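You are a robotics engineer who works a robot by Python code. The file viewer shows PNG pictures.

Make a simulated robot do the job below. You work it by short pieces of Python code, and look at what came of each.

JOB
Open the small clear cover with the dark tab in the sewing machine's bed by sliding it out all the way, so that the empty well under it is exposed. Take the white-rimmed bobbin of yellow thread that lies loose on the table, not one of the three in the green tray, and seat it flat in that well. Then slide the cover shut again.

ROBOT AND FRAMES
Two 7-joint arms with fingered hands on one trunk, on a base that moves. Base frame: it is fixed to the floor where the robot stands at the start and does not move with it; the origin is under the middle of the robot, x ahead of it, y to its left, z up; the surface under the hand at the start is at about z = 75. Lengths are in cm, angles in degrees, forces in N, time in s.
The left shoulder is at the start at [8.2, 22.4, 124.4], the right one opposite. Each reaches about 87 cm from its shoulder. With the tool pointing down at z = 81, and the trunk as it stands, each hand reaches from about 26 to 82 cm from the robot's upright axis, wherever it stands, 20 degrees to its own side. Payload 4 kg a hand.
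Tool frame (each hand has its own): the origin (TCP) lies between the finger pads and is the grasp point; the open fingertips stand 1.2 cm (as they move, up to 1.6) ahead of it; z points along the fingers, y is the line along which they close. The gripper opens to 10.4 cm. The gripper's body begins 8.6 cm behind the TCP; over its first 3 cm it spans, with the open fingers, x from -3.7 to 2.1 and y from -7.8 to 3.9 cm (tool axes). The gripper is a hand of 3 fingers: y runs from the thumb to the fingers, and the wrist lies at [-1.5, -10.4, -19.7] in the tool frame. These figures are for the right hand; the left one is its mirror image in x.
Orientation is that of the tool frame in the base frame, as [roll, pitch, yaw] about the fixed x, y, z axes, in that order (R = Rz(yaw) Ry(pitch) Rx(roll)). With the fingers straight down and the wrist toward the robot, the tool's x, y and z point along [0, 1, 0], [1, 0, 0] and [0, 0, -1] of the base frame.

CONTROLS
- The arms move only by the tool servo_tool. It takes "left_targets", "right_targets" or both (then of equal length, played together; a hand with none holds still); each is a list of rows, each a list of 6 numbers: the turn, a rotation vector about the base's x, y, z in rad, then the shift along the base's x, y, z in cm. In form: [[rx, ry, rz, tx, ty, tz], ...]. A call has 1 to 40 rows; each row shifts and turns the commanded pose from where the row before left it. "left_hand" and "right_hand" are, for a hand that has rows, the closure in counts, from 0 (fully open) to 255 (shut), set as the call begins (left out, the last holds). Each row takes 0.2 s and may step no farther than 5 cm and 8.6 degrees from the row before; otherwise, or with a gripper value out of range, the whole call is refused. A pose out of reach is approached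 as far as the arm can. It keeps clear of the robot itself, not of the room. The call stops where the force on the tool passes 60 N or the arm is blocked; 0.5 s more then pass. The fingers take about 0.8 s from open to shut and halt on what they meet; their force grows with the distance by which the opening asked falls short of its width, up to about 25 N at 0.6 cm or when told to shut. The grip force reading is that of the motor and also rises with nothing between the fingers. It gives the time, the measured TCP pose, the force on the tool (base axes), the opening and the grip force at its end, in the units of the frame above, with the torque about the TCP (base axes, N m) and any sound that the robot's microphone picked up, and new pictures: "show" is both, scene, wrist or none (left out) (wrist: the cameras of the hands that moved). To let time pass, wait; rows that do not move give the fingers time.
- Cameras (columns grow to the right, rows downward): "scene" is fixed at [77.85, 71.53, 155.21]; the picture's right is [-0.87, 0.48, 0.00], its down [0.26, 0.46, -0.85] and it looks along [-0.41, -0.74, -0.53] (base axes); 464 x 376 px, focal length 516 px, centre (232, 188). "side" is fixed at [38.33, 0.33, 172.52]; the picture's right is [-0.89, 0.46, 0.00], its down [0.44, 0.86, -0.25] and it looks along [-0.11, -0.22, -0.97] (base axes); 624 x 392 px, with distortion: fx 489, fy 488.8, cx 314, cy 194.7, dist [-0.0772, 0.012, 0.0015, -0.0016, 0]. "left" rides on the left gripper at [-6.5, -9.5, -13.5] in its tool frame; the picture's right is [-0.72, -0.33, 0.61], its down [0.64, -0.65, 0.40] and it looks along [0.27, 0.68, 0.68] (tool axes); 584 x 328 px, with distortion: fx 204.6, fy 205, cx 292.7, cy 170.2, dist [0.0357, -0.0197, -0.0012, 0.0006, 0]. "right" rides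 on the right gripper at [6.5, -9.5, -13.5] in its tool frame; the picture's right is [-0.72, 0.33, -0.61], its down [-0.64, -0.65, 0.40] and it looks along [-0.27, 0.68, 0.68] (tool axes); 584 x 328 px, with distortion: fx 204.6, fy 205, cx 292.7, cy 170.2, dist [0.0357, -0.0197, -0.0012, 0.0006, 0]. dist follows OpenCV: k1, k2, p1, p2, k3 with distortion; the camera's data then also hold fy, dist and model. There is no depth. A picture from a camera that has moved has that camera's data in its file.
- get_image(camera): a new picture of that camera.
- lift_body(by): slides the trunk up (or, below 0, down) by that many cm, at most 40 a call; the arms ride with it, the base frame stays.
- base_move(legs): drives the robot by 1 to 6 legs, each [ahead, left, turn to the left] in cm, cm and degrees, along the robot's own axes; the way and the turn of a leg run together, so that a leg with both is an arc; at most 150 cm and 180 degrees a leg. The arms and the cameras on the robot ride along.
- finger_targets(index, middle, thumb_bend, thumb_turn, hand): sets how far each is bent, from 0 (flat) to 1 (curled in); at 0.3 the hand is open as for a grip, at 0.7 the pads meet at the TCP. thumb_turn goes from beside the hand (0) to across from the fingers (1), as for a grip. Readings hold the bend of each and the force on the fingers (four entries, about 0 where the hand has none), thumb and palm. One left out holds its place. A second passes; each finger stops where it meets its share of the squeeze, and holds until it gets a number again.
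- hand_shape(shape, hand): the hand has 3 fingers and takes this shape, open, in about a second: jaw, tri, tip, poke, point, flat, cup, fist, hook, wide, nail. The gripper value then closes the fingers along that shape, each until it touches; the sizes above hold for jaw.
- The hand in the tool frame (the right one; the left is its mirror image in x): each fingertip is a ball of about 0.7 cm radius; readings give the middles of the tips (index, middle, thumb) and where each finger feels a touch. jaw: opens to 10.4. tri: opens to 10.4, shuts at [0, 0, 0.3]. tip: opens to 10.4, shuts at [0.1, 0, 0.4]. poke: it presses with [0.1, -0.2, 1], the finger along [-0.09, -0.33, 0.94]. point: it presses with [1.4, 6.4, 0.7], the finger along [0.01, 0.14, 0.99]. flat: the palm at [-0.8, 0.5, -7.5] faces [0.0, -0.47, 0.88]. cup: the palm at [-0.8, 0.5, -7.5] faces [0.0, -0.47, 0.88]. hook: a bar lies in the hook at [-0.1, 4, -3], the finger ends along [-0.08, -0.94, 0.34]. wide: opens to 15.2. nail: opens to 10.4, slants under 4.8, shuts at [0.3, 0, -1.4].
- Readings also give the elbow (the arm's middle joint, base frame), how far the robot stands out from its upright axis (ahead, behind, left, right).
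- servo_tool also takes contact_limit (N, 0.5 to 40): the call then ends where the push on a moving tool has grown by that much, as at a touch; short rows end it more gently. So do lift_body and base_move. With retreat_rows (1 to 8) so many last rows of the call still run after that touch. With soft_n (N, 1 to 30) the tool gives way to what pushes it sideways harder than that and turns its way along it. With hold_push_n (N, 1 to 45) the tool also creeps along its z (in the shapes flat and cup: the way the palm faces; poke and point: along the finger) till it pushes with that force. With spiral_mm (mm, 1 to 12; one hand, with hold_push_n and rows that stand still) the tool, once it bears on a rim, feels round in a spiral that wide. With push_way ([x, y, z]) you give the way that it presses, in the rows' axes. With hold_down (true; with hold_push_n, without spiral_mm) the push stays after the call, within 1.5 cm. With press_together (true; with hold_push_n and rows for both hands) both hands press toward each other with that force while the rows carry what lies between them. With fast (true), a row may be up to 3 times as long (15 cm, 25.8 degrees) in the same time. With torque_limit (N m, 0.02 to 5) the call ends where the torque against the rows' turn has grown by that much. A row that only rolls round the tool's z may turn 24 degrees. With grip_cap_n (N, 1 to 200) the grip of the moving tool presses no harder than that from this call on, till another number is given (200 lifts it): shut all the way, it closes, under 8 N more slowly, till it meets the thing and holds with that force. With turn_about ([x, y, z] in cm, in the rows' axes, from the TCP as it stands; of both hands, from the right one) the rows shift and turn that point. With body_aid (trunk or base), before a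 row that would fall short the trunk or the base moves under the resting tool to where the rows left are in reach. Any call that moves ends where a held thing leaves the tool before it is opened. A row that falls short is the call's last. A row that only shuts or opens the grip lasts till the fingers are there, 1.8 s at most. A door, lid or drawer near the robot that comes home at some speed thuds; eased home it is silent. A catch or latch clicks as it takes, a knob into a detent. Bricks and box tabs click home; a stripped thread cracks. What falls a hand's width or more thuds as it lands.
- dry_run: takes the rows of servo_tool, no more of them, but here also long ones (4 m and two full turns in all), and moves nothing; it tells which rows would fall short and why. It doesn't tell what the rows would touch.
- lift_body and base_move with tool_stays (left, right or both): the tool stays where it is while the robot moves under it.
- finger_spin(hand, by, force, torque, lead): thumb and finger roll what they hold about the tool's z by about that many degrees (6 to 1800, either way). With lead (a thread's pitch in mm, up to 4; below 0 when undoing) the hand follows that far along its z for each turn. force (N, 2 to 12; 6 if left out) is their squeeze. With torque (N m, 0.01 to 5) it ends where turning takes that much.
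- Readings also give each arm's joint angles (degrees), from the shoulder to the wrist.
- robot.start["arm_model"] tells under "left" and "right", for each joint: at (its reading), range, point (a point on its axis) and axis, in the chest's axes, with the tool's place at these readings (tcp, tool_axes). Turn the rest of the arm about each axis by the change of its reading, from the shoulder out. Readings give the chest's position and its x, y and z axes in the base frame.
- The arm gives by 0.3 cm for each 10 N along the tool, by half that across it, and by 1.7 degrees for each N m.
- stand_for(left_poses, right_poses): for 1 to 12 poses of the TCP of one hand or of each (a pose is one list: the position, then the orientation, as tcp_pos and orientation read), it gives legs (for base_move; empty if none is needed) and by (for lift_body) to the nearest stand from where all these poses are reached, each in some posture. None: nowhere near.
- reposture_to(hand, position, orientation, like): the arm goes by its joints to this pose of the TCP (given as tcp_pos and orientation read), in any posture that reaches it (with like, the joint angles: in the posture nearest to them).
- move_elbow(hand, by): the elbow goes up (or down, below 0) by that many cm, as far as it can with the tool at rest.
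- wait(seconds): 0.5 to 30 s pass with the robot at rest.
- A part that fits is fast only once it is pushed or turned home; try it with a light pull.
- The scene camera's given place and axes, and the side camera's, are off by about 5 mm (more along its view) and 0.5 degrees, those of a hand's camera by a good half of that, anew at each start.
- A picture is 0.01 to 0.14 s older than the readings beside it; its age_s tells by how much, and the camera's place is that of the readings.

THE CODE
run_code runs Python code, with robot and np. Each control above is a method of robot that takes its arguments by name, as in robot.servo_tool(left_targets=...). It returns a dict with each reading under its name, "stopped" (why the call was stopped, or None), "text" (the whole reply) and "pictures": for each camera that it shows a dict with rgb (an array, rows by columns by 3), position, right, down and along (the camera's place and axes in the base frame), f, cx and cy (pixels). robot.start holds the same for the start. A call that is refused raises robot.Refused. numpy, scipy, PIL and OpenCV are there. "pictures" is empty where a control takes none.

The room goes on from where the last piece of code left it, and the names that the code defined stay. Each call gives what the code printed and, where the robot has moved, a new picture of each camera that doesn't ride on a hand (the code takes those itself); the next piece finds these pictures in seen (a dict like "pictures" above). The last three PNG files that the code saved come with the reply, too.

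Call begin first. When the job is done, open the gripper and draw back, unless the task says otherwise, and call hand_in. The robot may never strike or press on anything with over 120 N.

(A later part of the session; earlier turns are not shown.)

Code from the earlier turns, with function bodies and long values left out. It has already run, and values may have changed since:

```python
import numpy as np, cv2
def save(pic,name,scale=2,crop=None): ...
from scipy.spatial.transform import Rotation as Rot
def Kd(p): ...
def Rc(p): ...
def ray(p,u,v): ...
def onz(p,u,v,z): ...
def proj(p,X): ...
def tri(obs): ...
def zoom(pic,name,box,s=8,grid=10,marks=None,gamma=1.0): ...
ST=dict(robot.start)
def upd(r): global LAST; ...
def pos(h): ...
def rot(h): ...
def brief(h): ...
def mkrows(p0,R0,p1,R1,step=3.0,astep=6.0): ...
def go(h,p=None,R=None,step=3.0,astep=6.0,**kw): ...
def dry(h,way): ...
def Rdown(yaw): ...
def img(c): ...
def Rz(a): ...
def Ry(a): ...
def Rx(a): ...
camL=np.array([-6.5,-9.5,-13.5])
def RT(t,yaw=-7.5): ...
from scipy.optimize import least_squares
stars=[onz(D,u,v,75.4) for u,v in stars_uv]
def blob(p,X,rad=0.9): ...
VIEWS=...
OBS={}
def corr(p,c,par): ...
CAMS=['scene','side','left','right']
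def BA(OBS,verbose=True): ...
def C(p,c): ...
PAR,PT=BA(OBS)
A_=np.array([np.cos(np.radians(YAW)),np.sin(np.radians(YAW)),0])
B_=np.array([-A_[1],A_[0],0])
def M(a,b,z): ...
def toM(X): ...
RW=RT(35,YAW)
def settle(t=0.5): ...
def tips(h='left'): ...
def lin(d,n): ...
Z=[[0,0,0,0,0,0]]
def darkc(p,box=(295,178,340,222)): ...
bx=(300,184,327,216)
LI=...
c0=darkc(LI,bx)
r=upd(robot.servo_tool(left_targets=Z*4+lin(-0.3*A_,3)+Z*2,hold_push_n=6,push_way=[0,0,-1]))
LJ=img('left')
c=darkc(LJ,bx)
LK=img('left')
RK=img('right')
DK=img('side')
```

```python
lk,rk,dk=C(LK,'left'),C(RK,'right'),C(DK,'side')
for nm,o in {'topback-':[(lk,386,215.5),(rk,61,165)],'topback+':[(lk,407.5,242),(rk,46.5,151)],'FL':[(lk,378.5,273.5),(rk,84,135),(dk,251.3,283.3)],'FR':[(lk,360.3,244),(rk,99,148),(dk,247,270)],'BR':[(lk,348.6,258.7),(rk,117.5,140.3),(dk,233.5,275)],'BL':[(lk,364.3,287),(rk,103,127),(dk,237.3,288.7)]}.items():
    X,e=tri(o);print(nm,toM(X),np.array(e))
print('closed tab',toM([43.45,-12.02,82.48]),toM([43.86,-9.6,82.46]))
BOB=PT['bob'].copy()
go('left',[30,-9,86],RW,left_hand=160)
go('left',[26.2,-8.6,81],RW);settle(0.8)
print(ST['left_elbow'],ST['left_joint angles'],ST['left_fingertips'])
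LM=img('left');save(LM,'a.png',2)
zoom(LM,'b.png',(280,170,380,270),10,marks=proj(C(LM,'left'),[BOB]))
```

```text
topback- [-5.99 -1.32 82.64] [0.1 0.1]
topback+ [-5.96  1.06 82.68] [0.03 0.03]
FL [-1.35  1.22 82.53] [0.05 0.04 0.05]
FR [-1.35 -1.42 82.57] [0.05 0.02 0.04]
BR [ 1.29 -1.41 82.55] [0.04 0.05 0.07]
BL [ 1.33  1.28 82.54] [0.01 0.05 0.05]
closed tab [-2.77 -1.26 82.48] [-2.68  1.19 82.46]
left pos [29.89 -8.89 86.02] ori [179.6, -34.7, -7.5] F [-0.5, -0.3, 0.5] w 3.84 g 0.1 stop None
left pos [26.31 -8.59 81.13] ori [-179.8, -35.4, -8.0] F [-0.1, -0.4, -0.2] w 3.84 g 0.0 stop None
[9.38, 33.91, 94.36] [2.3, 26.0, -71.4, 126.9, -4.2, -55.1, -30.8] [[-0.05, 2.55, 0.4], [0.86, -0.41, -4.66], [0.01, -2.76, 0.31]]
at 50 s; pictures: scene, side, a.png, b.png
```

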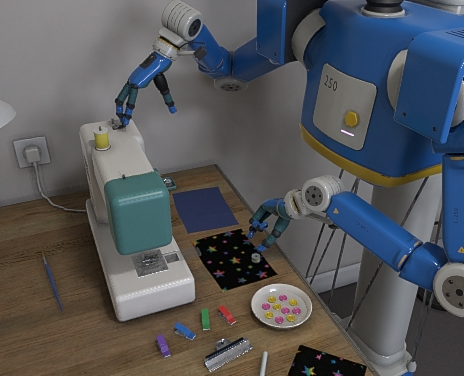

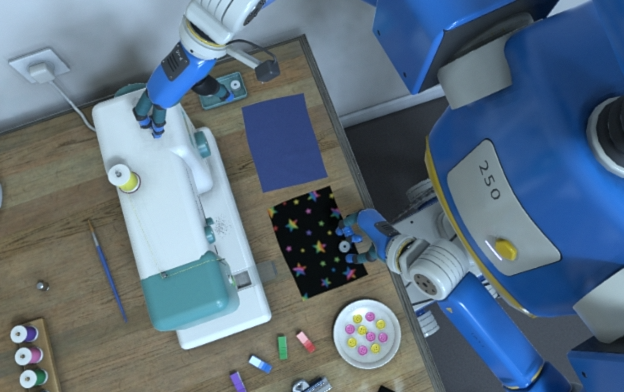

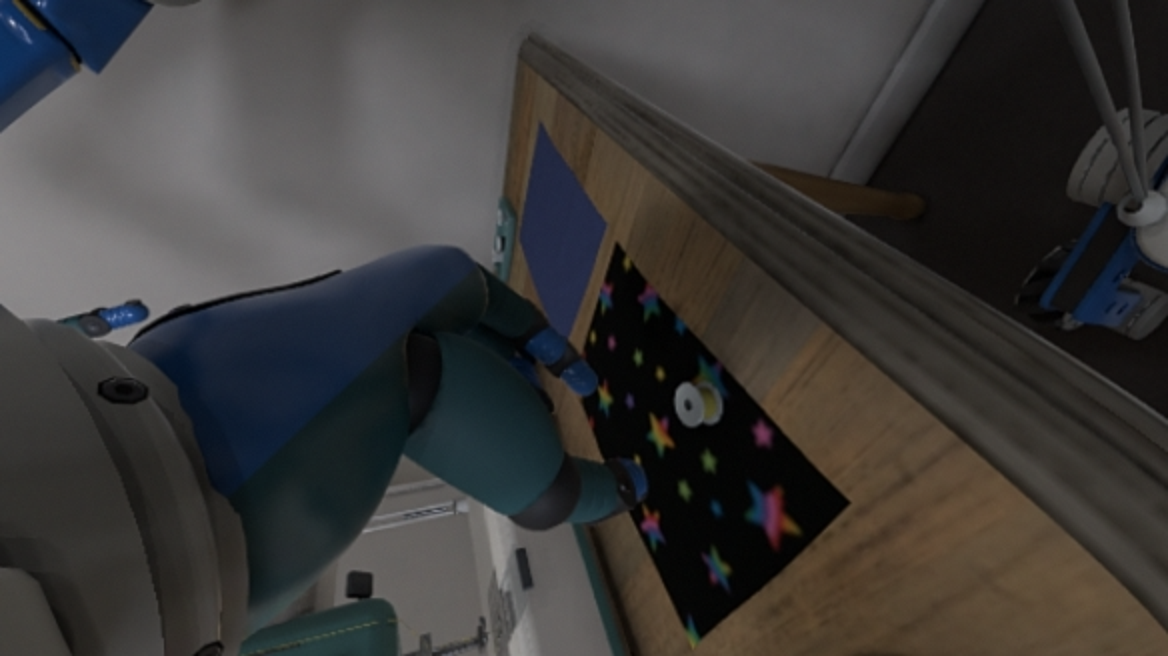

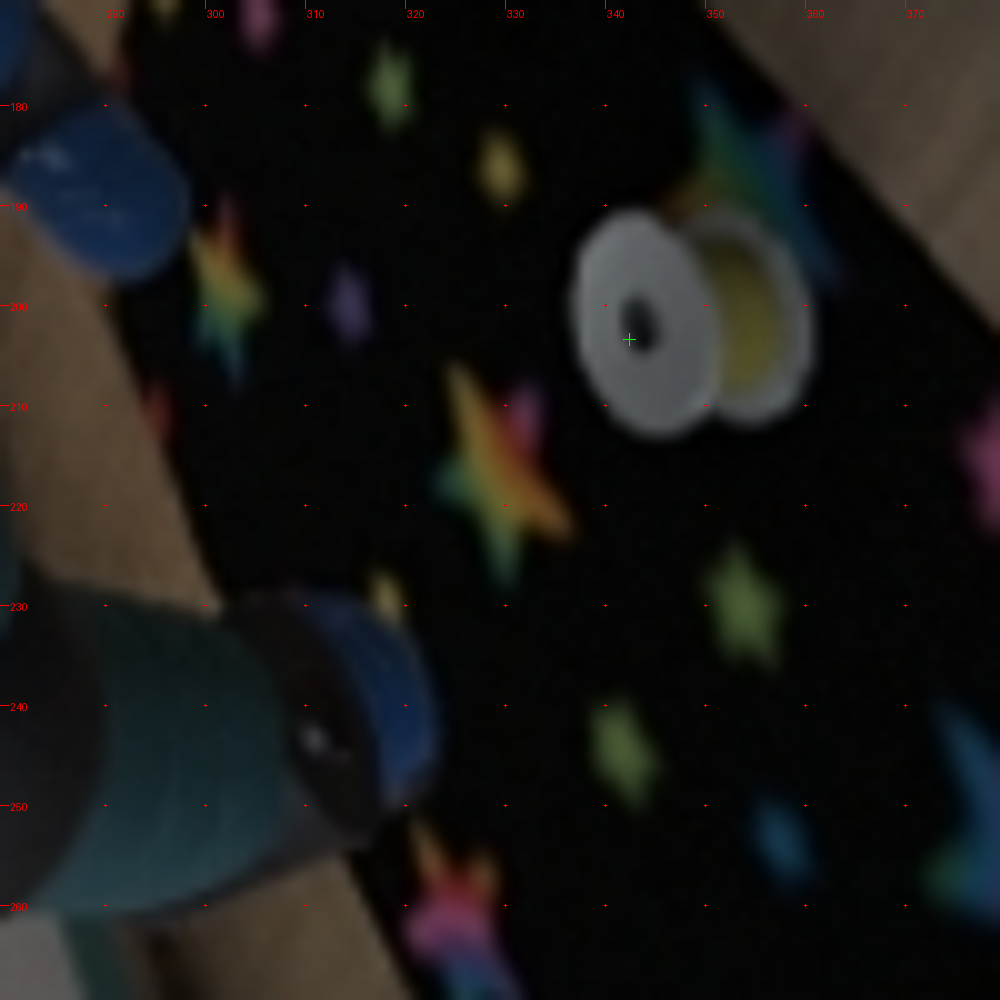

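```python
def matchstars(p,c='left',tol=4):
    q=C(p,c);o={}
    for i in range(len(stars)):
        k='s%d'%i
        if k not in PT: continue
        b=blob(q,PT[k])
        if b is not None and np.linalg.norm(proj(q,PT[k])[0]-b)<tol: o[k]=b
    return o
VIEWS['LM']=(LM,'left');VIEWS['LK']=(LK,'left');VIEWS['RK']=(RK,'right');VIEWS['DK']=(DK,'side')
for k,b in matchstars(LM).items(): OBS[k]['LM']=b
for k,b in matchstars(LK).items(): OBS[k]['LK']=b
for k,b in matchstars(RK,'right').items(): OBS[k]['RK']=b
for k,b in matchstars(DK,'side').items(): OBS[k]['DK']=b
OBS['bob']['LM']=(343.3,201.9)
OBS['wFL'].update(LK=(378.5,273.5),RK=(84,135),DK=(251.3,283.3))
OBS['wFR'].update(LK=(360.3,244),RK=(99,148),DK=(247,270))
OBS['wBR'].update(LK=(348.6,258.7),RK=(117.5,140.3),DK=(233.5,275))
OBS['wBL'].update(LK=(364.3,287),RK=(103,127),DK=(237.3,288.7))
OBS['npR'].update(LK=(334,240.5));OBS['slotBL'].update(LK=(363.3,293.5));OBS['slotBR'].update(LK=(342.7,256.5))
def jit(p,c,e):
    # pose noise: turn about the TCP
    if c not in('left','right'): return p
    R0=Rc(p); t=np.array(p['position'])+R0@(CT[c])
    dR=Rot.from_rotvec(e[:3]).as_matrix()
    q=dict(p);q['position']=t+dR@(np.array(p['position'])-t)+e[3:];q['right'],q['down'],q['along']=(dR@R0).T
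    return q
_m=np.array([[-0.72,-0.33,0.61],[0.64,-0.65,0.40],[0.27,0.68,0.68]])
CT={'left':_m@-camL,'right':(_m@-camL)*[-1,1,1]}
def BA(OBS,verbose=True):
    names=[k for k,o in OBS.items() if len(o)>=2]
    X0=np.array([tri([(VIEWS[v][0],*uv) for v,uv in OBS[k].items()])[0] for k in names])
    vs=list(VIEWS)
    def unpack(x): return {c:x[6*i:6*i+6] for i,c in enumerate(CAMS)},x[24:24+6*len(vs)].reshape(-1,6),x[24+6*len(vs):].reshape(-1,3)
    def res(x):
        par,pv,X=unpack(x);out=[]
        for j,v in enumerate(vs):
            p,c=VIEWS[v]; q=corr(jit(p,c,pv[j]),c,par)
            idx=[i for i,k in enumerate(names) if v in OBS[k]]
            if idx:
                sg=np.array([0.25 if names[i][1:].isdigit() else 0.5 for i in idx])[:,None]
                rr=((proj(q,X[idx])-np.array([OBS[names[i]][v] for i in idx]))/sg).ravel()
                out+=list(np.sign(rr)*np.sqrt(2*4*(np.sqrt(1+rr**2/4)-1)))
            out+=list(pv[j,:3]/np.radians(0.2))+list(pv[j,3:]/0.08)
        for c in CAMS:
            s=1 if c in('scene','side') else 0.6
            out+=list(par[c][:3]/np.radians(0.4*s))+list(par[c][3:]/(np.array([.4,.4,.7])*s))
        return np.array(out)
    s=least_squares(res,np.r_[np.zeros(24+6*len(vs)),X0.ravel()],x_scale='jac')
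    par,pv,X=unpack(s.x)
    VV={v:corr(jit(*VIEWS[v],pv[j]),VIEWS[v][1],par) for j,v in enumerate(vs)}
    if verbose:
        for c in CAMS: print(c,np.degrees(par[c][:3]),par[c][3:])
        for j,v in enumerate(vs): print(v,np.degrees(pv[j,:3]),pv[j,3:])
        for k,x in zip(names,X): print(k,x,{v:round(float(np.linalg.norm(proj(VV[v],x)[0]-uv)),1) for v,uv in OBS[k].items()})
    return par,dict(zip(names,X)),VV
PAR,PT,VV=BA(OBS)
print([toM(PT[k]) for k in('wFL','wFR','wBR','wBL')])
def circ(c,r,n=24): return np.array([np.array(c)+r*np.array([np.cos(a),np.sin(a),0]) for a in np.linspace(0,2*np.pi,n,endpoint=False)])
b=PT['bob']
zoom(LM,'a.png',(325,180,375,225),20,gamma=0.8,marks=proj(VV['LM'],np.r_[circ(b,1.03),circ(b-[0,0,1.15],1.03)]))
```

```text
scene [-0.27  0.37  0.38] [ 0.06  0.2  -0.32]
side [-0.32  0.37 -0.02] [ 0.1   0.03 -0.4 ]
left [-0.07  0.14 -0.27] [ 0.   -0.08 -0.13]
right [-0.02  0.09 -0.06] [-0.06  0.1  -0.1 ]
S [-0. -0.  0.] [0. 0. 0.]
D [-0. -0. -0.] [ 0. -0.  0.]
R [-0.04 -0.04  0.01] [-0.01  0.    0.  ]
L [-0.08 -0.02  0.08] [ 0.01 -0.02  0.01]
LA [-0.03 -0.01 -0.  ] [ 0.01 -0.05 -0.01]
LB [ 0.09  0.17 -0.08] [-0.12 -0.    0.04]
LC [-0.09 -0.05 -0.02] [ 0.1  -0.08 -0.05]
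LD [-0.02  0.02  0.02] [-0.01  0.05  0.05]
LE [-0.02 -0.06  0.08] [ 0.04 -0.03  0.03]
LF [0.01 0.04 0.01] [ 0.01  0.03 -0.01]
LM [ 0.01 -0.05 -0.03] [0.03 0.02 0.04]
LK [0.02 0.03 0.11] [-0.06  0.08 -0.09]
RK [-0.04  0.   -0.01] [-0.   -0.01 -0.01]
DK [-0.  0.  0.] [ 0. -0.  0.]
s0 [ 30.53 -21.5   75.09] {'D': 0.0, 'R': 0.1, 'LB': 0.1, 'LC': 0.0, 'LD': 0.1, 'LE': 0.1, 'LM': 0.0, 'LK': 0.1, 'RK': 0.0, 'DK': 0.1}
s1 [ 29.17 -18.64  75.08] {'S': 0.1, 'D': 0.0, 'R': 0.1, 'LA': 0.1, 'LB': 0.1, 'LC': 0.1, 'LD': 0.1, 'LE': 0.1, 'LF': 0.0, 'LM': 0.0, 'LK': 0.1, 'RK': 0.0, 'DK': 0.1}
s2 [ 27.99 -15.15  75.08] {'S': 0.1, 'D': 0.0, 'LA': 0.1, 'LB': 0.1, 'LC': 0.1, 'LD': 0.0, 'LE': 0.0, 'LF': 0.0, 'LM': 0.0, 'LK': 0.1, 'DK': 0.0}
s3 [ 31.11 -14.61  75.07] {'S': 0.1, 'D': 0.0, 'R': 0.1, 'LA': 0.1, 'LB': 0.1, 'LC': 0.0, 'LD': 0.1, 'LE': 0.0, 'LF': 0.0, 'LM': 0.1, 'LK': 0.0, 'RK': 0.1, 'DK': 0.1}
s4 [ 27.39 -12.69  75.07] {'S': 0.0, 'D': 0.1, 'LA': 0.0, 'LB': 0.0, 'LC': 0.1, 'LD': 0.0, 'LE': 0.0, 'LF': 0.1, 'LM': 0.0, 'LK': 0.1, 'DK': 0.0}
s5 [ 36.13 -13.52  75.09] {'S': 0.1, 'D': 0.1, 'R': 0.1, 'LA': 0.0, 'LB': 0.1, 'LC': 0.1, 'LD': 0.0, 'LE': 0.1, 'LF': 0.1, 'LK': 0.2, 'RK': 0.1}
s6 [ 33.83 -11.96  75.08] {'S': 0.0, 'D': 0.1, 'R': 0.1, 'LA': 0.1, 'LB': 0.1, 'LC': 0.0, 'LD': 0.0, 'LE': 0.1, 'LF': 0.1, 'LK': 0.2, 'RK': 0.1}
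s7 [31.43 -7.79 75.07] {'S': 0.1, 'D': 0.1, 'LA': 0.1, 'LB': 0.0, 'LC': 0.0, 'LD': 0.0, 'LF': 0.0, 'LM': 0.1}
s8 [28.59 -7.23 75.07] {'S': 0.1, 'D': 0.0, 'LA': 0.0, 'LB': 0.0, 'LC': 0.0, 'LD': 0.1, 'LF': 0.0, 'LM': 0.1}
s9 [30.15 -5.72 75.07] {'S': 0.1, 'D': 0.0, 'LA': 0.1, 'LB': 0.1, 'LC': 0.0, 'LD': 0.1, 'LF': 0.0, 'LM': 0.1}
s10 [25.03 -5.54 75.07] {'LA': 0.1, 'LB': 0.0, 'LM': 0.0}
wFR [ 44.93 -12.42  82.26] {'LE': 0.3, 'LD': 0.1, 'LF': 0.2, 'R': 0.7, 'D': 0.6, 'L': 0.2, 'LK': 0.6, 'RK': 0.5, 'DK': 0.2}
wFL [45.27 -9.75 82.24] {'LE': 0.4, 'LD': 0.1, 'R': 0.6, 'L': 0.0, 'LF': 0.8, 'LK': 0.4, 'RK': 0.1, 'DK': 0.5}
wBR [ 47.54 -12.76  82.32] {'LE': 0.2, 'LF': 0.1, 'LC': 0.3, 'D': 0.6, 'LK': 0.0, 'RK': 0.4, 'DK': 0.4}
wBL [ 47.93 -10.02  82.28] {'LE': 0.2, 'LD': 0.6, 'L': 0.4, 'LK': 0.2, 'RK': 0.2, 'DK': 0.5}
npL [48.67 -7.83 82.53] {'LE': 0.2, 'LD': 0.4, 'LF': 0.2, 'LB': 0.1, 'R': 0.4, 'L': 0.4, 'S': 0.1}
npR [ 47.68 -15.23  82.51] {'LE': 0.4, 'LD': 0.3, 'LF': 0.4, 'LC': 0.2, 'R': 0.1, 'LK': 0.3}
slotBL [48.34 -9.69 82.48] {'LE': 0.2, 'LD': 0.4, 'LF': 0.3, 'LB': 0.8, 'R': 0.2, 'LK': 0.3}
slotBR [ 47.77 -13.23  82.66] {'LE': 0.2, 'LF': 0.1, 'LC': 0.3, 'LK': 0.2}
bob [26.13 -8.74 76.26] {'LB': 0.5, 'LC': 0.1, 'LA': 1.5, 'D': 0.1, 'S': 0.2, 'LD': 0.2, 'LM': 0.3}
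[array([-1.26,  1.24, 82.24]), array([-1.24, -1.46, 82.26]), array([ 1.39, -1.45, 82.32]), array([ 1.41,  1.32, 82.28])]
at 50 s; pictures: a.png
```

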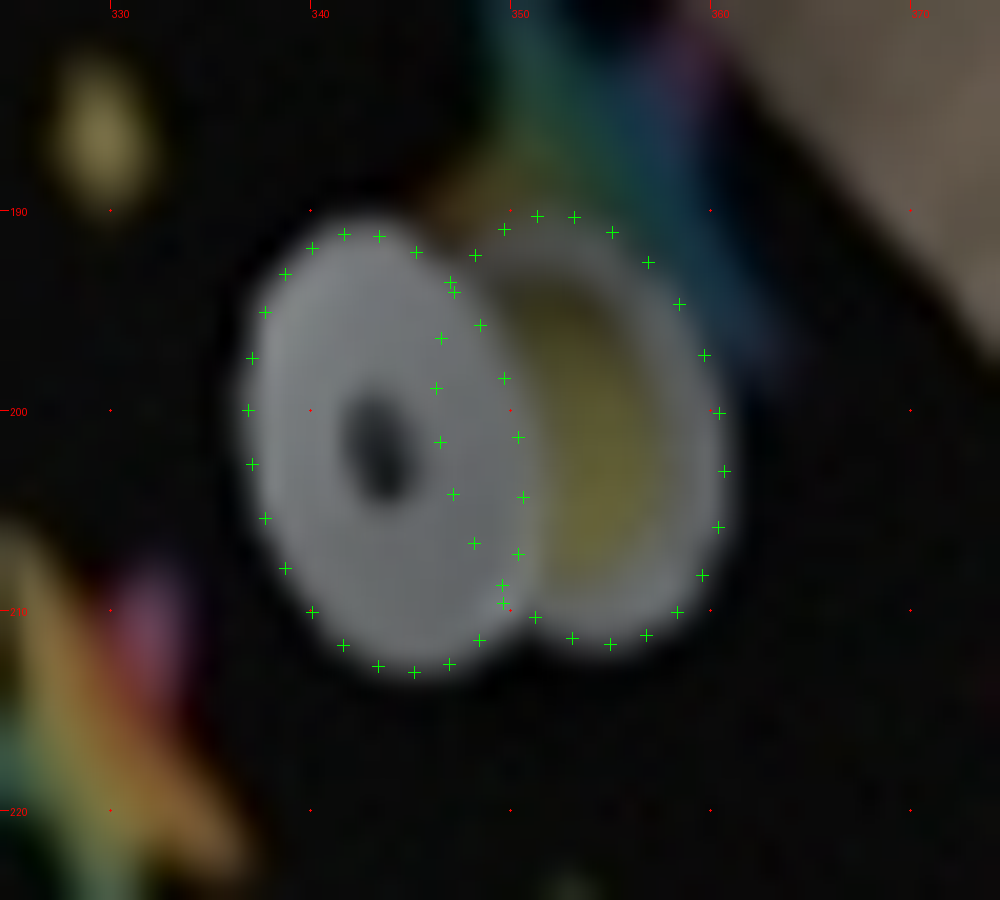

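```python
W0=np.r_[((PT['wFR']+PT['wFL']+PT['wBR']+PT['wBL'])/4)[:2],0];print(W0)
BOB=PT['bob'].copy()
def pnp(p,obs,h='left',sg=0.25):
    ks=list(obs)
    def res(e):
        q=corr(jit(p,h,e),h,PAR)
        return np.r_[((proj(q,[PT[k] for k in ks])-np.array([obs[k] for k in ks]))/sg).ravel(),e[:3]/np.radians(0.2),e[3:]/0.1]
    s=least_squares(res,np.zeros(6),x_scale='jac');e=s.x
    return corr(jit(p,h,e),h,PAR),pos(h)+e[3:],Rot.from_rotvec(e[:3])*rot(h),np.abs(s.fun[:-6]).max()*sg
def look_stars():
    settle(0.6);p=img('left');o=matchstars(p);q,t,R,e=pnp(p,o)
    print('n',len(o),'err',round(e,2),'read',pos('left'),'true',t,R.as_euler('xyz',degrees=True))
    return p,q,t,R
def rel(d,rv=(0,0,0),n=None,**kw):
    d=np.array(d,float);rv=np.array(rv,float)
    n=n or int(max(1,np.ceil(np.linalg.norm(d)/0.5),np.ceil(np.degrees(np.linalg.norm(rv))/3)))
    r=upd(robot.servo_tool(left_targets=[list(map(float,np.r_[rv/n,d/n]))]*n,**kw));brief('left');return r
# level the two tips: index is about 0.13 lower than the thumb
RG_=Rot.from_rotvec(-np.radians(1.5)*A_)*RW
tipm=np.array([[-0.05,1.7,0.42],[0,-1.8,0.29]])
print(RG_.apply(tipm))
G=np.array([BOB[0],BOB[1],76.03])-RG_.apply(tipm.mean(0));print(G)
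go('left',G+[0,0,1.8],RG_,step=1)
p,q,t,R=look_stars()
tp=t+R.apply(ST['left_fingertips'])
zoom(p,'a.png',(270,165,360,265),10,gamma=0.7,marks=proj(q,np.r_[tp,[BOB]]))
d=img('side');zoom(d,'b.png',(320,220,375,275),16,marks=proj(C(d,'side'),np.r_[tp,[BOB]]))
s=img('scene');zoom(s,'c.png',(230,225,290,280),16,marks=proj(C(s,'scene'),np.r_[tp,[BOB]]))
```

```text
[ 46.42 -11.24   0.  ]
[[-0.03 -1.72 -0.33]
 [ 0.41  1.75 -0.28]]
[25.94 -8.75 76.34]
left pos [25.81 -8.98 78.01] ori [178.0, -34.8, -6.2] F [0.3, -0.1, 0.5] w 3.84 g 0.0 stop None
n 6 err 1.56 read [25.82 -8.97 78.01] true [25.88 -9.05 77.93] [178.03 -34.92  -5.81]
at 52 s; pictures: scene, side, a.png, b.png, c.png
```

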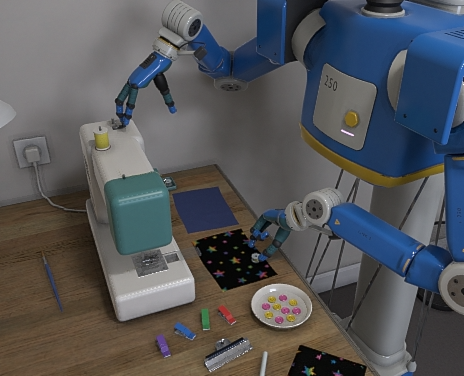

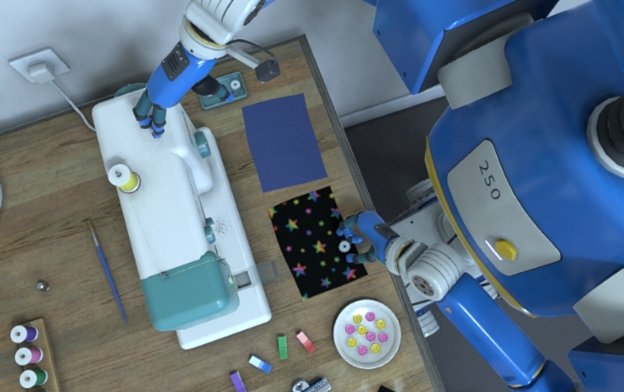

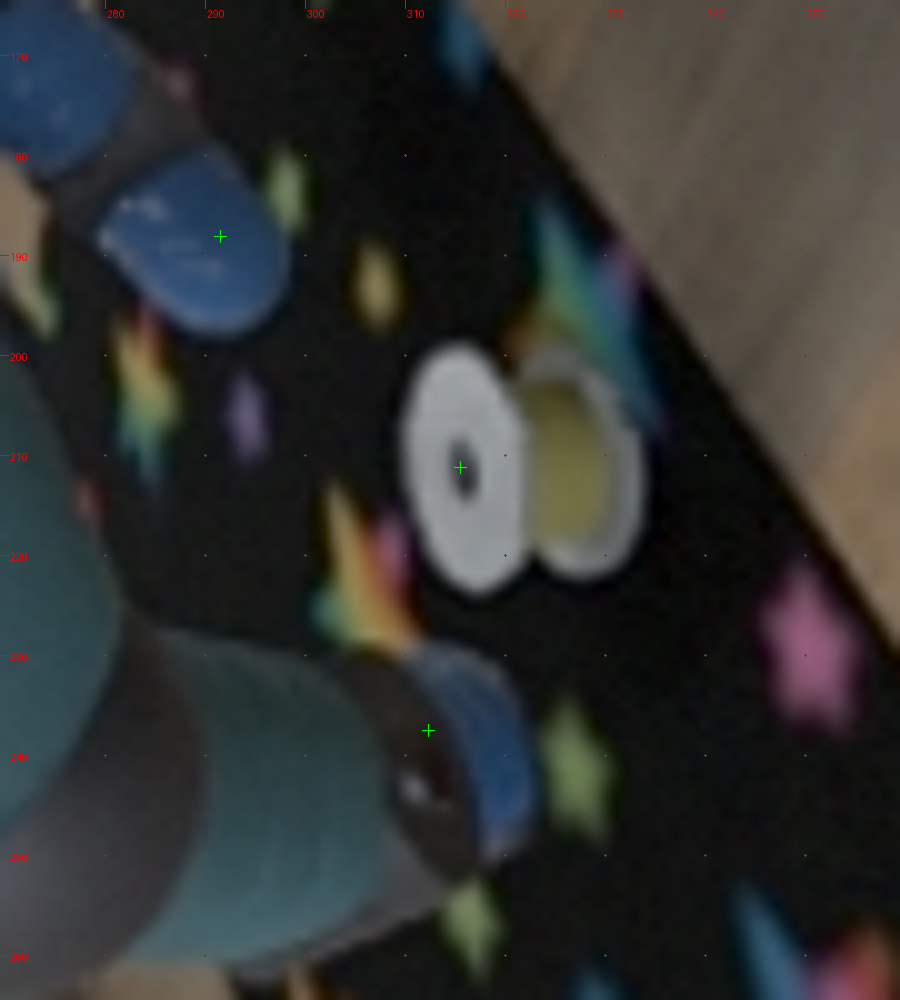

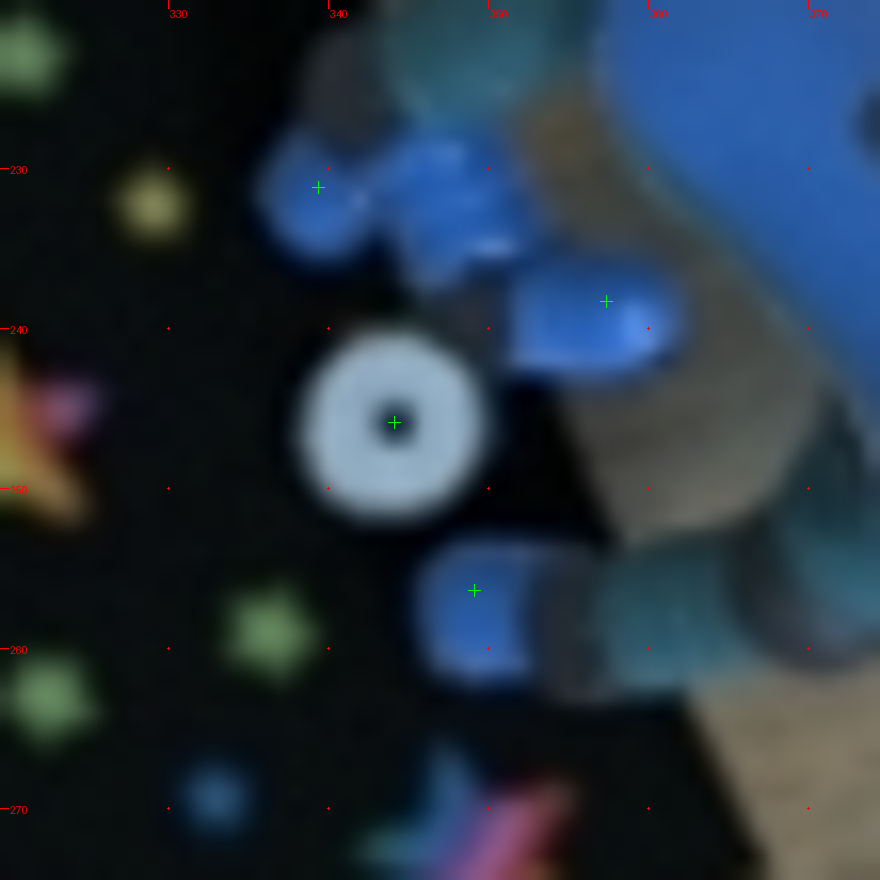

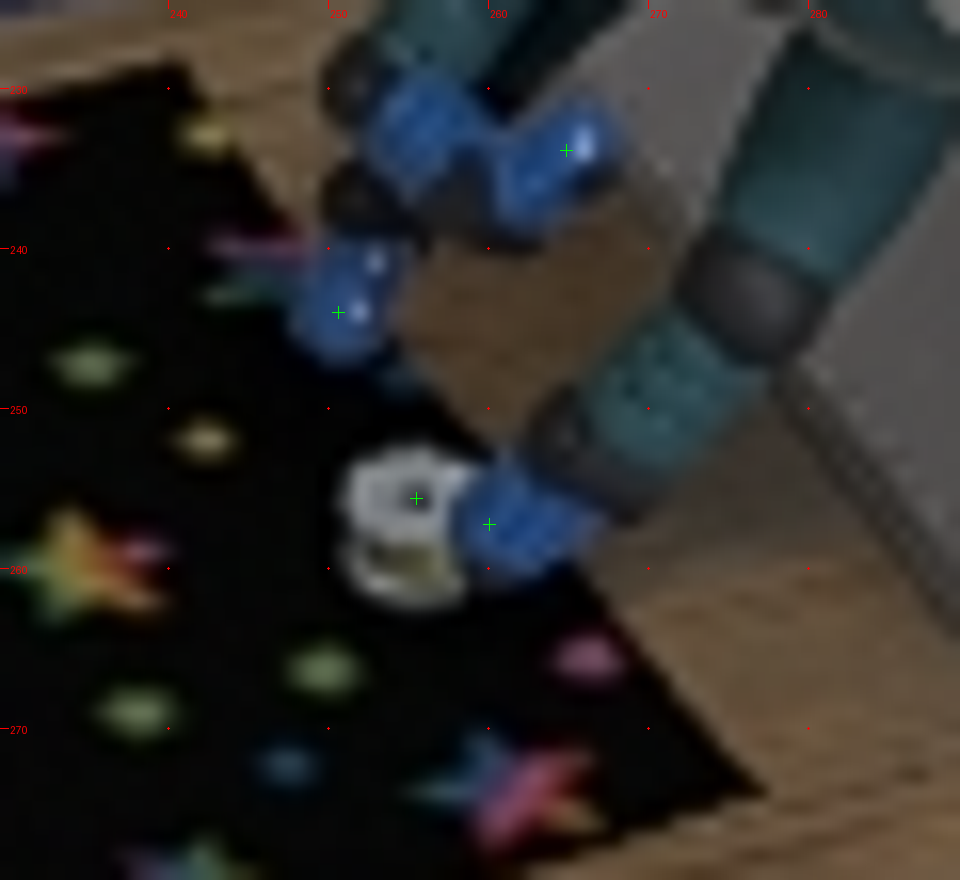

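```python
def look_stars():
    settle(0.6);p=img('left');o=matchstars(p,tol=3)
    while True:
        q,t,R,e=pnp(p,o)
        if e<0.35 or len(o)<=3: break
        k=max(o,key=lambda k:np.linalg.norm(proj(q,PT[k])[0]-o[k]));del o[k]
    print('n',len(o),'err',round(e,2),'read',pos('left'),'true',t,R.as_euler('xyz',degrees=True))
    return p,q,t,R
p,q,t,R=look_stars()
d=G-t; print(d)
rel([d[0],d[1],-0.4],n=2)
rel([0,0,d[2]+0.4],n=8,contact_limit=2.5)
p,q,t,R=look_stars()
tp=t+R.apply(ST['left_fingertips']);print(tp,BOB,ST['left_finger forces'])
zoom(p,'a.png',(270,165,360,265),10,gamma=0.7,marks=proj(q,np.r_[tp,[BOB]]))
d=img('side');zoom(d,'b.png',(320,220,375,275),16,marks=proj(C(d,'side'),np.r_[tp,[BOB]]))
s=img('scene');zoom(s,'c.png',(230,225,290,280),16,marks=proj(C(s,'scene'),np.r_[tp,[BOB]]))
```

```text
n 5 err 0.12 read [25.82 -8.97 78.01] true [25.76 -8.96 78.01] [178.   -34.8   -6.19]
[ 0.19  0.21 -1.68]
left pos [25.97 -8.77 77.58] ori [178.1, -34.8, -6.2] F [0.7, -0.5, 0.7] w 3.84 g 0.1 stop None
left pos [26.03 -8.64 76.35] ori [178.0, -34.7, -6.2] F [-0.6, -0.7, -1.0] w 3.84 g 0.1 stop None
n 3 err 0.07 read [26.02 -8.64 76.36] true [26.01 -8.61 76.37] [178.   -34.7   -6.19]
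[[ 25.87 -11.17  76.09]
 [ 24.14  -7.83  80.68]
 [ 26.54  -5.9   76.04]] [26.13 -8.74 76.26] [0.0, 0.0, 0.0, 0.0, 0.0, 0.0]
at 56 s; pictures: scene, side, a.png, b.png, c.png
```

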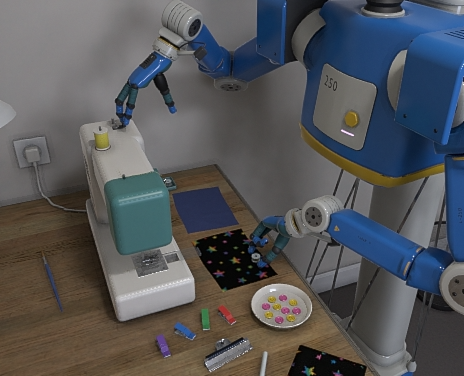

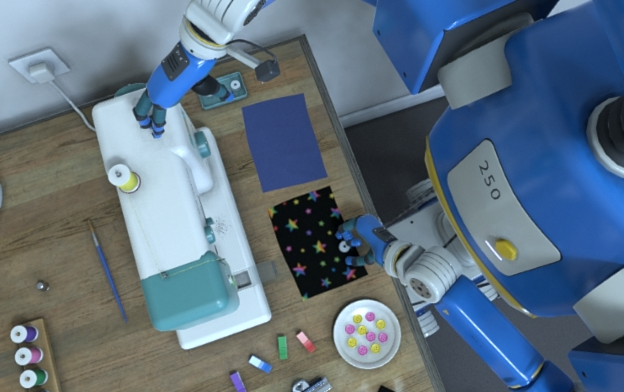

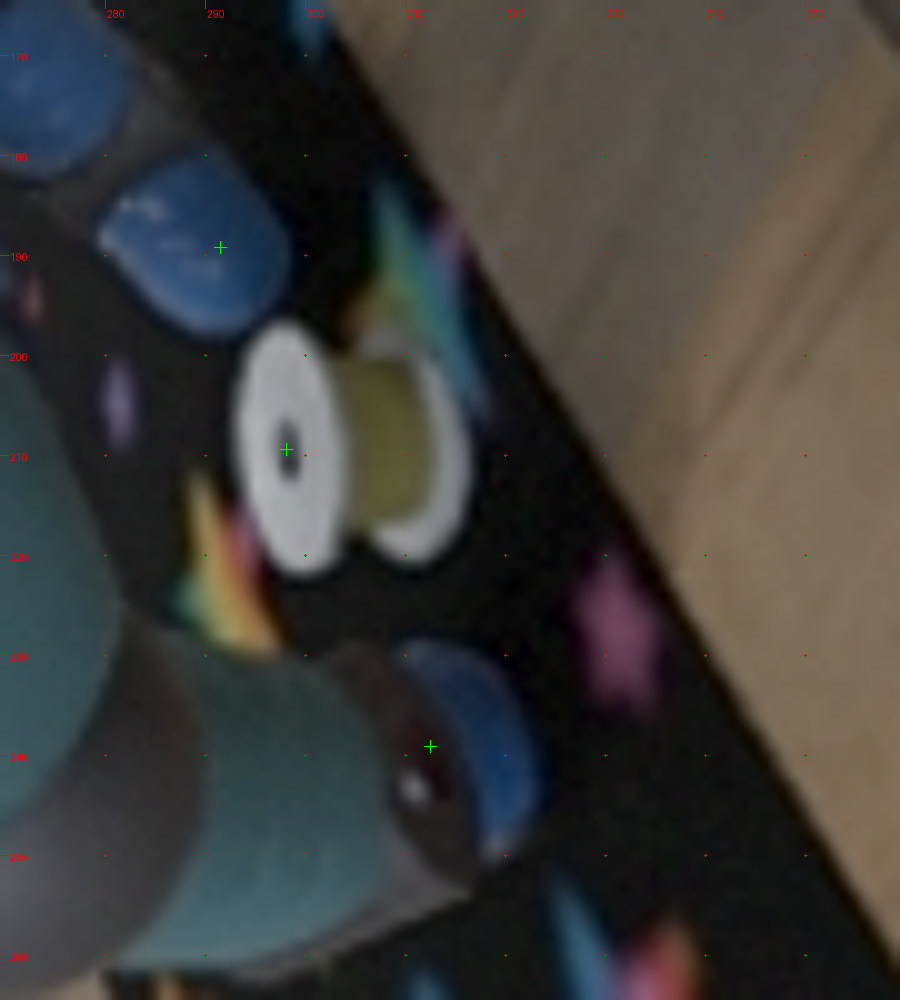

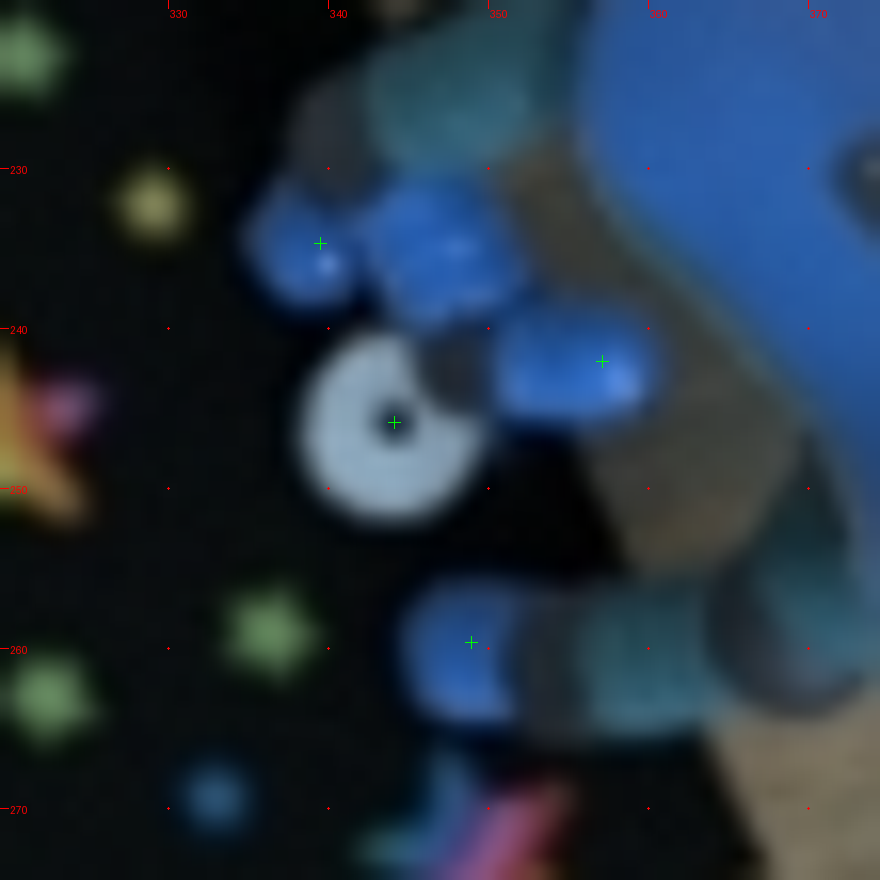

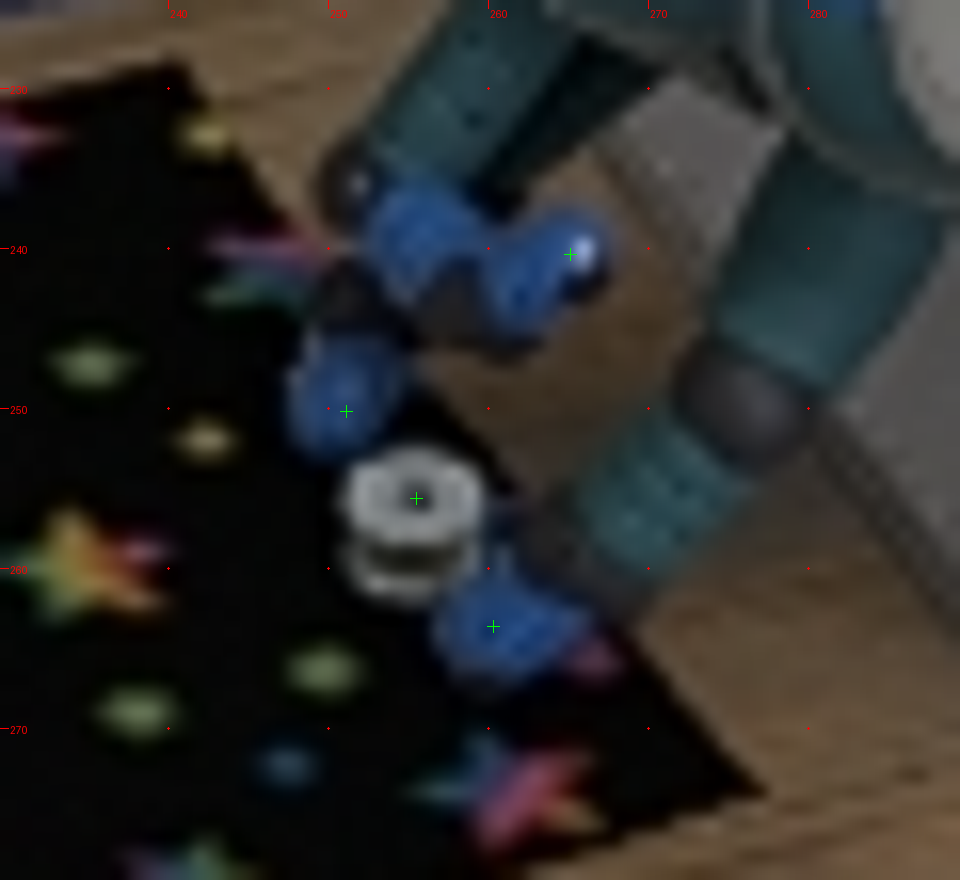

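```python
rel(-0.1*A_-0.24*B_+[0,0,-0.03],n=2)
r=upd(robot.servo_tool(left_targets=Z*3,left_hand=190,grip_cap_n=5));brief('left')
p,q,t,R=look_stars()
tp=t+R.apply(ST['left_fingertips']);print(tp,BOB,ST['left_finger forces'])
zoom(p,'a.png',(270,165,360,265),10,gamma=0.7,marks=proj(q,np.r_[tp,[BOB]]))
d=img('side');zoom(d,'b.png',(320,220,375,275),16,marks=proj(C(d,'side'),np.r_[tp,[BOB]]))
s=img('scene');zoom(s,'c.png',(230,225,290,280),16,marks=proj(C(s,'scene'),np.r_[tp,[BOB]]))
```

```text
left pos [25.86 -8.84 76.3 ] ori [178.0, -34.7, -6.2] F [1.2, 0.5, -0.4] w 3.84 g 0.0 stop None
left pos [25.87 -8.86 76.29] ori [178.0, -34.7, -6.2] F [-0.4, -0.4, 0.2] w 2.77 g 0.1 stop None
n 4 err 0.19 read [25.87 -8.85 76.29] true [25.88 -8.78 76.33] [178.11 -34.67  -6.14]
[[ 25.91 -10.78  76.07]
 [ 24.02  -8.01  80.64]
 [ 26.3   -6.69  76.04]] [26.13 -8.74 76.26] [0.1, 0.0, 0.1, 0.0, 0.1, 0.1]
at 58 s; pictures: scene, side, a.png, b.png, c.png
```

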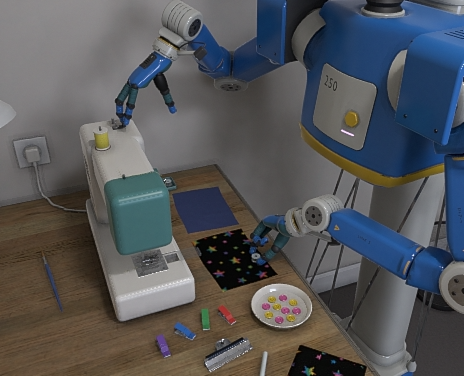

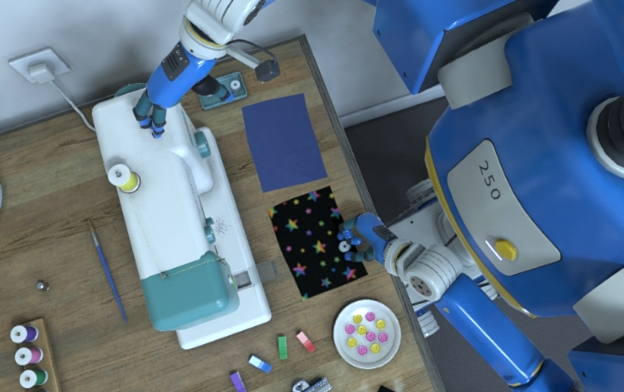

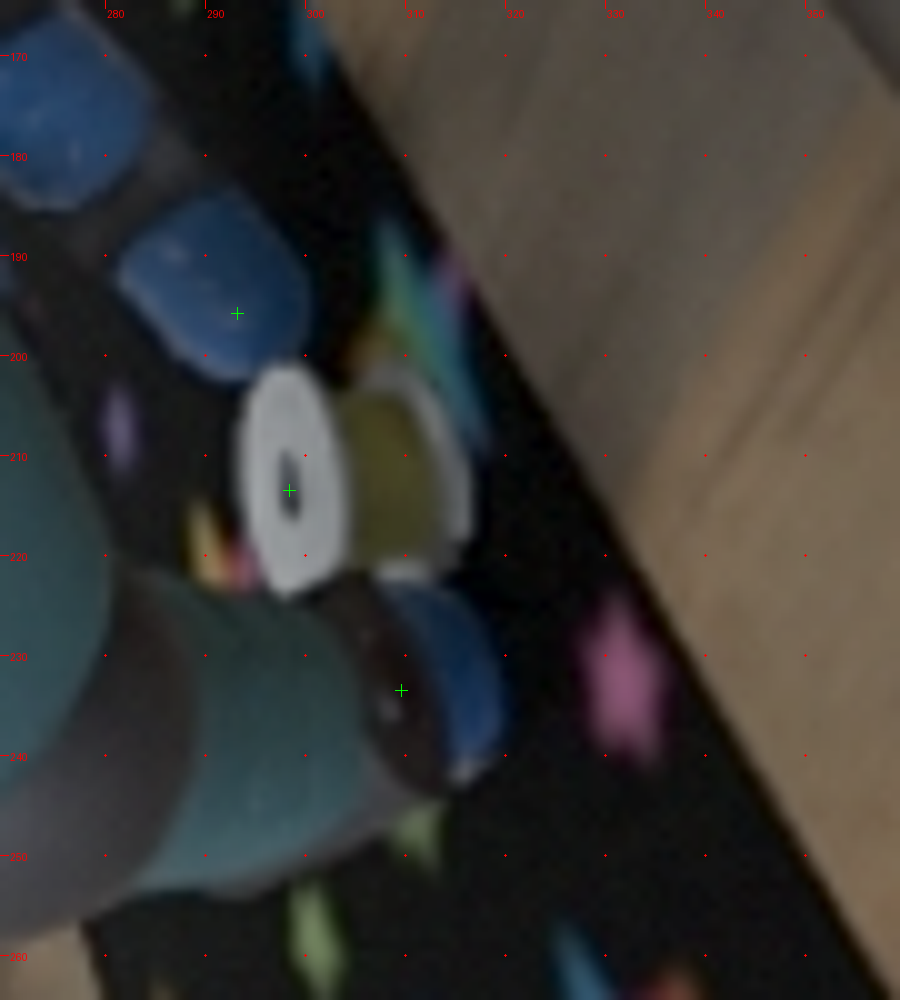

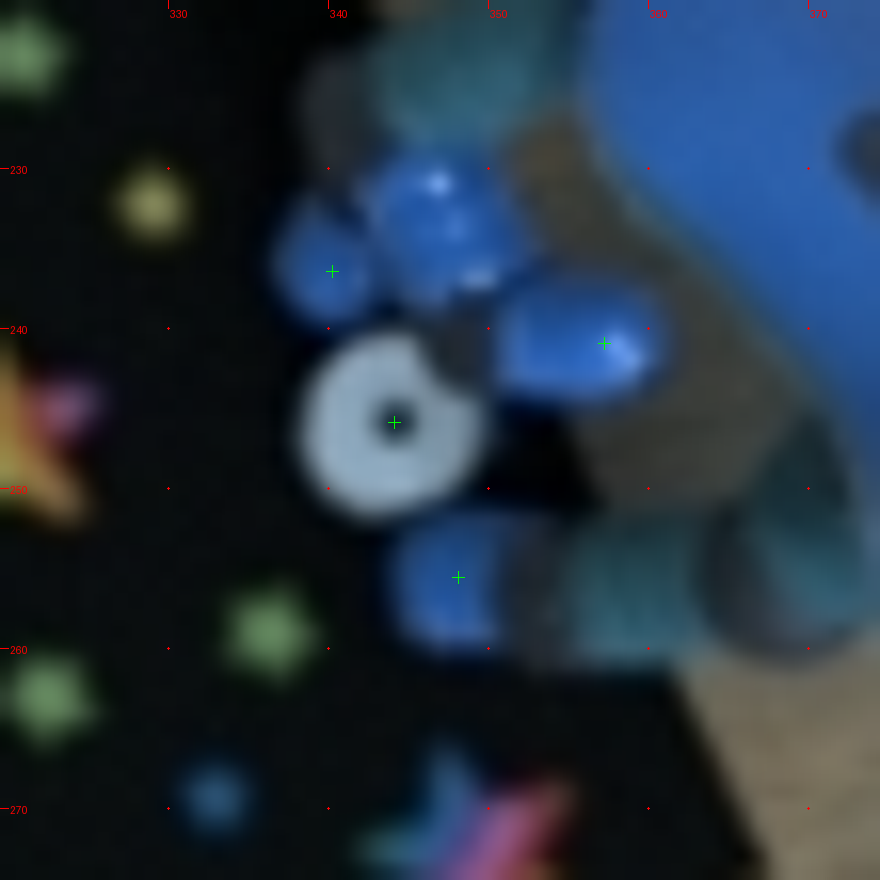

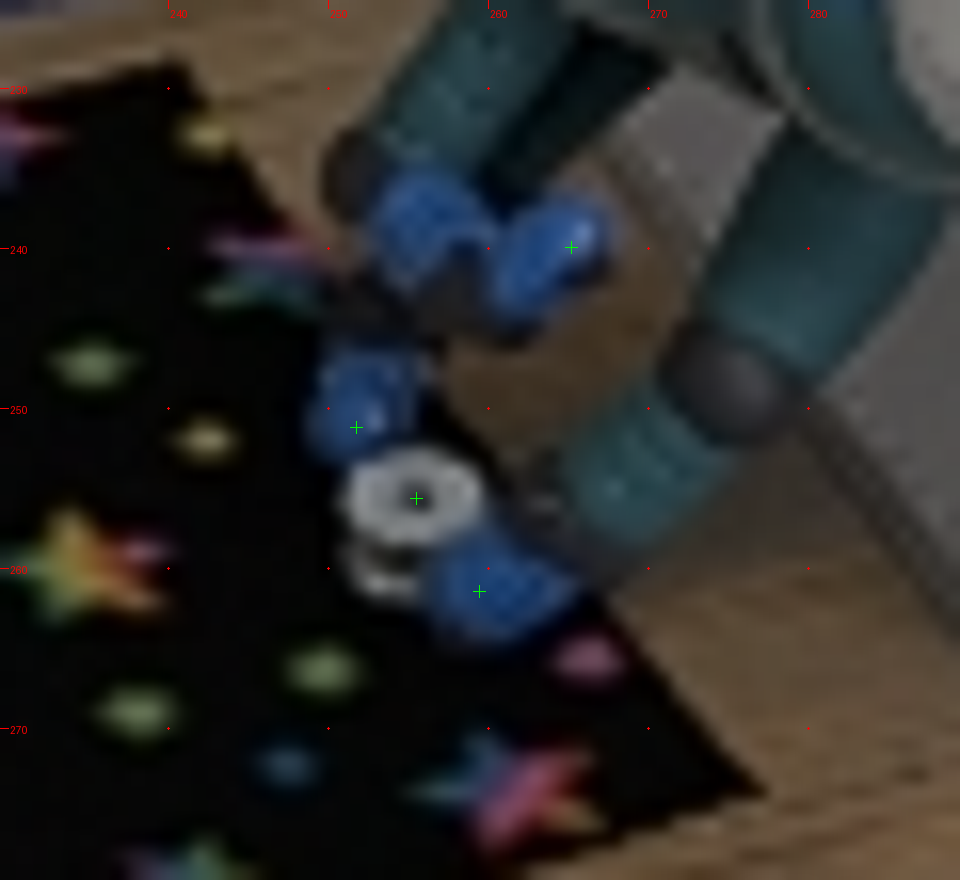

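```python
r=upd(robot.servo_tool(left_targets=Z*5,left_hand=255,grip_cap_n=5));brief('left')
p,q,t,R=look_stars()
print({k:ST.get(k) for k in('left_finger forces','left_fingertips','left_touch','left_gripper_width','left_grasp_force')})
tp=t+R.apply(ST['left_fingertips']);print(tp,BOB)
if 'left_touch' in LAST: print([t+R.apply(x) for x in LAST['left_touch'] if x is not None and not isinstance(x,str)])
zoom(p,'a.png',(270,165,360,265),10,gamma=0.7,marks=proj(q,np.r_[tp,[BOB]]))
d=img('side');zoom(d,'b.png',(320,220,375,275),16,marks=proj(C(d,'side'),np.r_[tp,[BOB]]))
```

```text
left pos [25.87 -8.86 76.29] ori [178.0, -34.7, -6.2] F [0.2, 0.9, 0.0] w 1.43 g 5.0 stop None
n 5 err 0.14 read [25.87 -8.86 76.29] true [25.89 -8.78 76.32] [178.1  -34.69  -6.28]
{'left_finger forces': [3.8, 0.0, 0.0, 0.0, 3.9, 0.1], 'left_fingertips': [[-0.08, 1.42, 0.37], [0.92, -0.36, -5.57], [-0.01, -1.37, 0.29]], 'left_touch': [[0.06, 0.92, 0.37], None, [-0.12, -1.09, 0.38]], 'left_gripper_width': 1.43, 'left_grasp_force': 5.1}
[[ 25.85 -10.22  76.01]
 [ 23.56  -7.98  81.41]
 [ 26.22  -7.45  76.04]] [26.13 -8.74 76.26]
[array([26.03, -9.73, 76.07]), array([26.15, -7.72, 75.91])]
at 60 s; pictures: scene, side, a.png, b.png
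```

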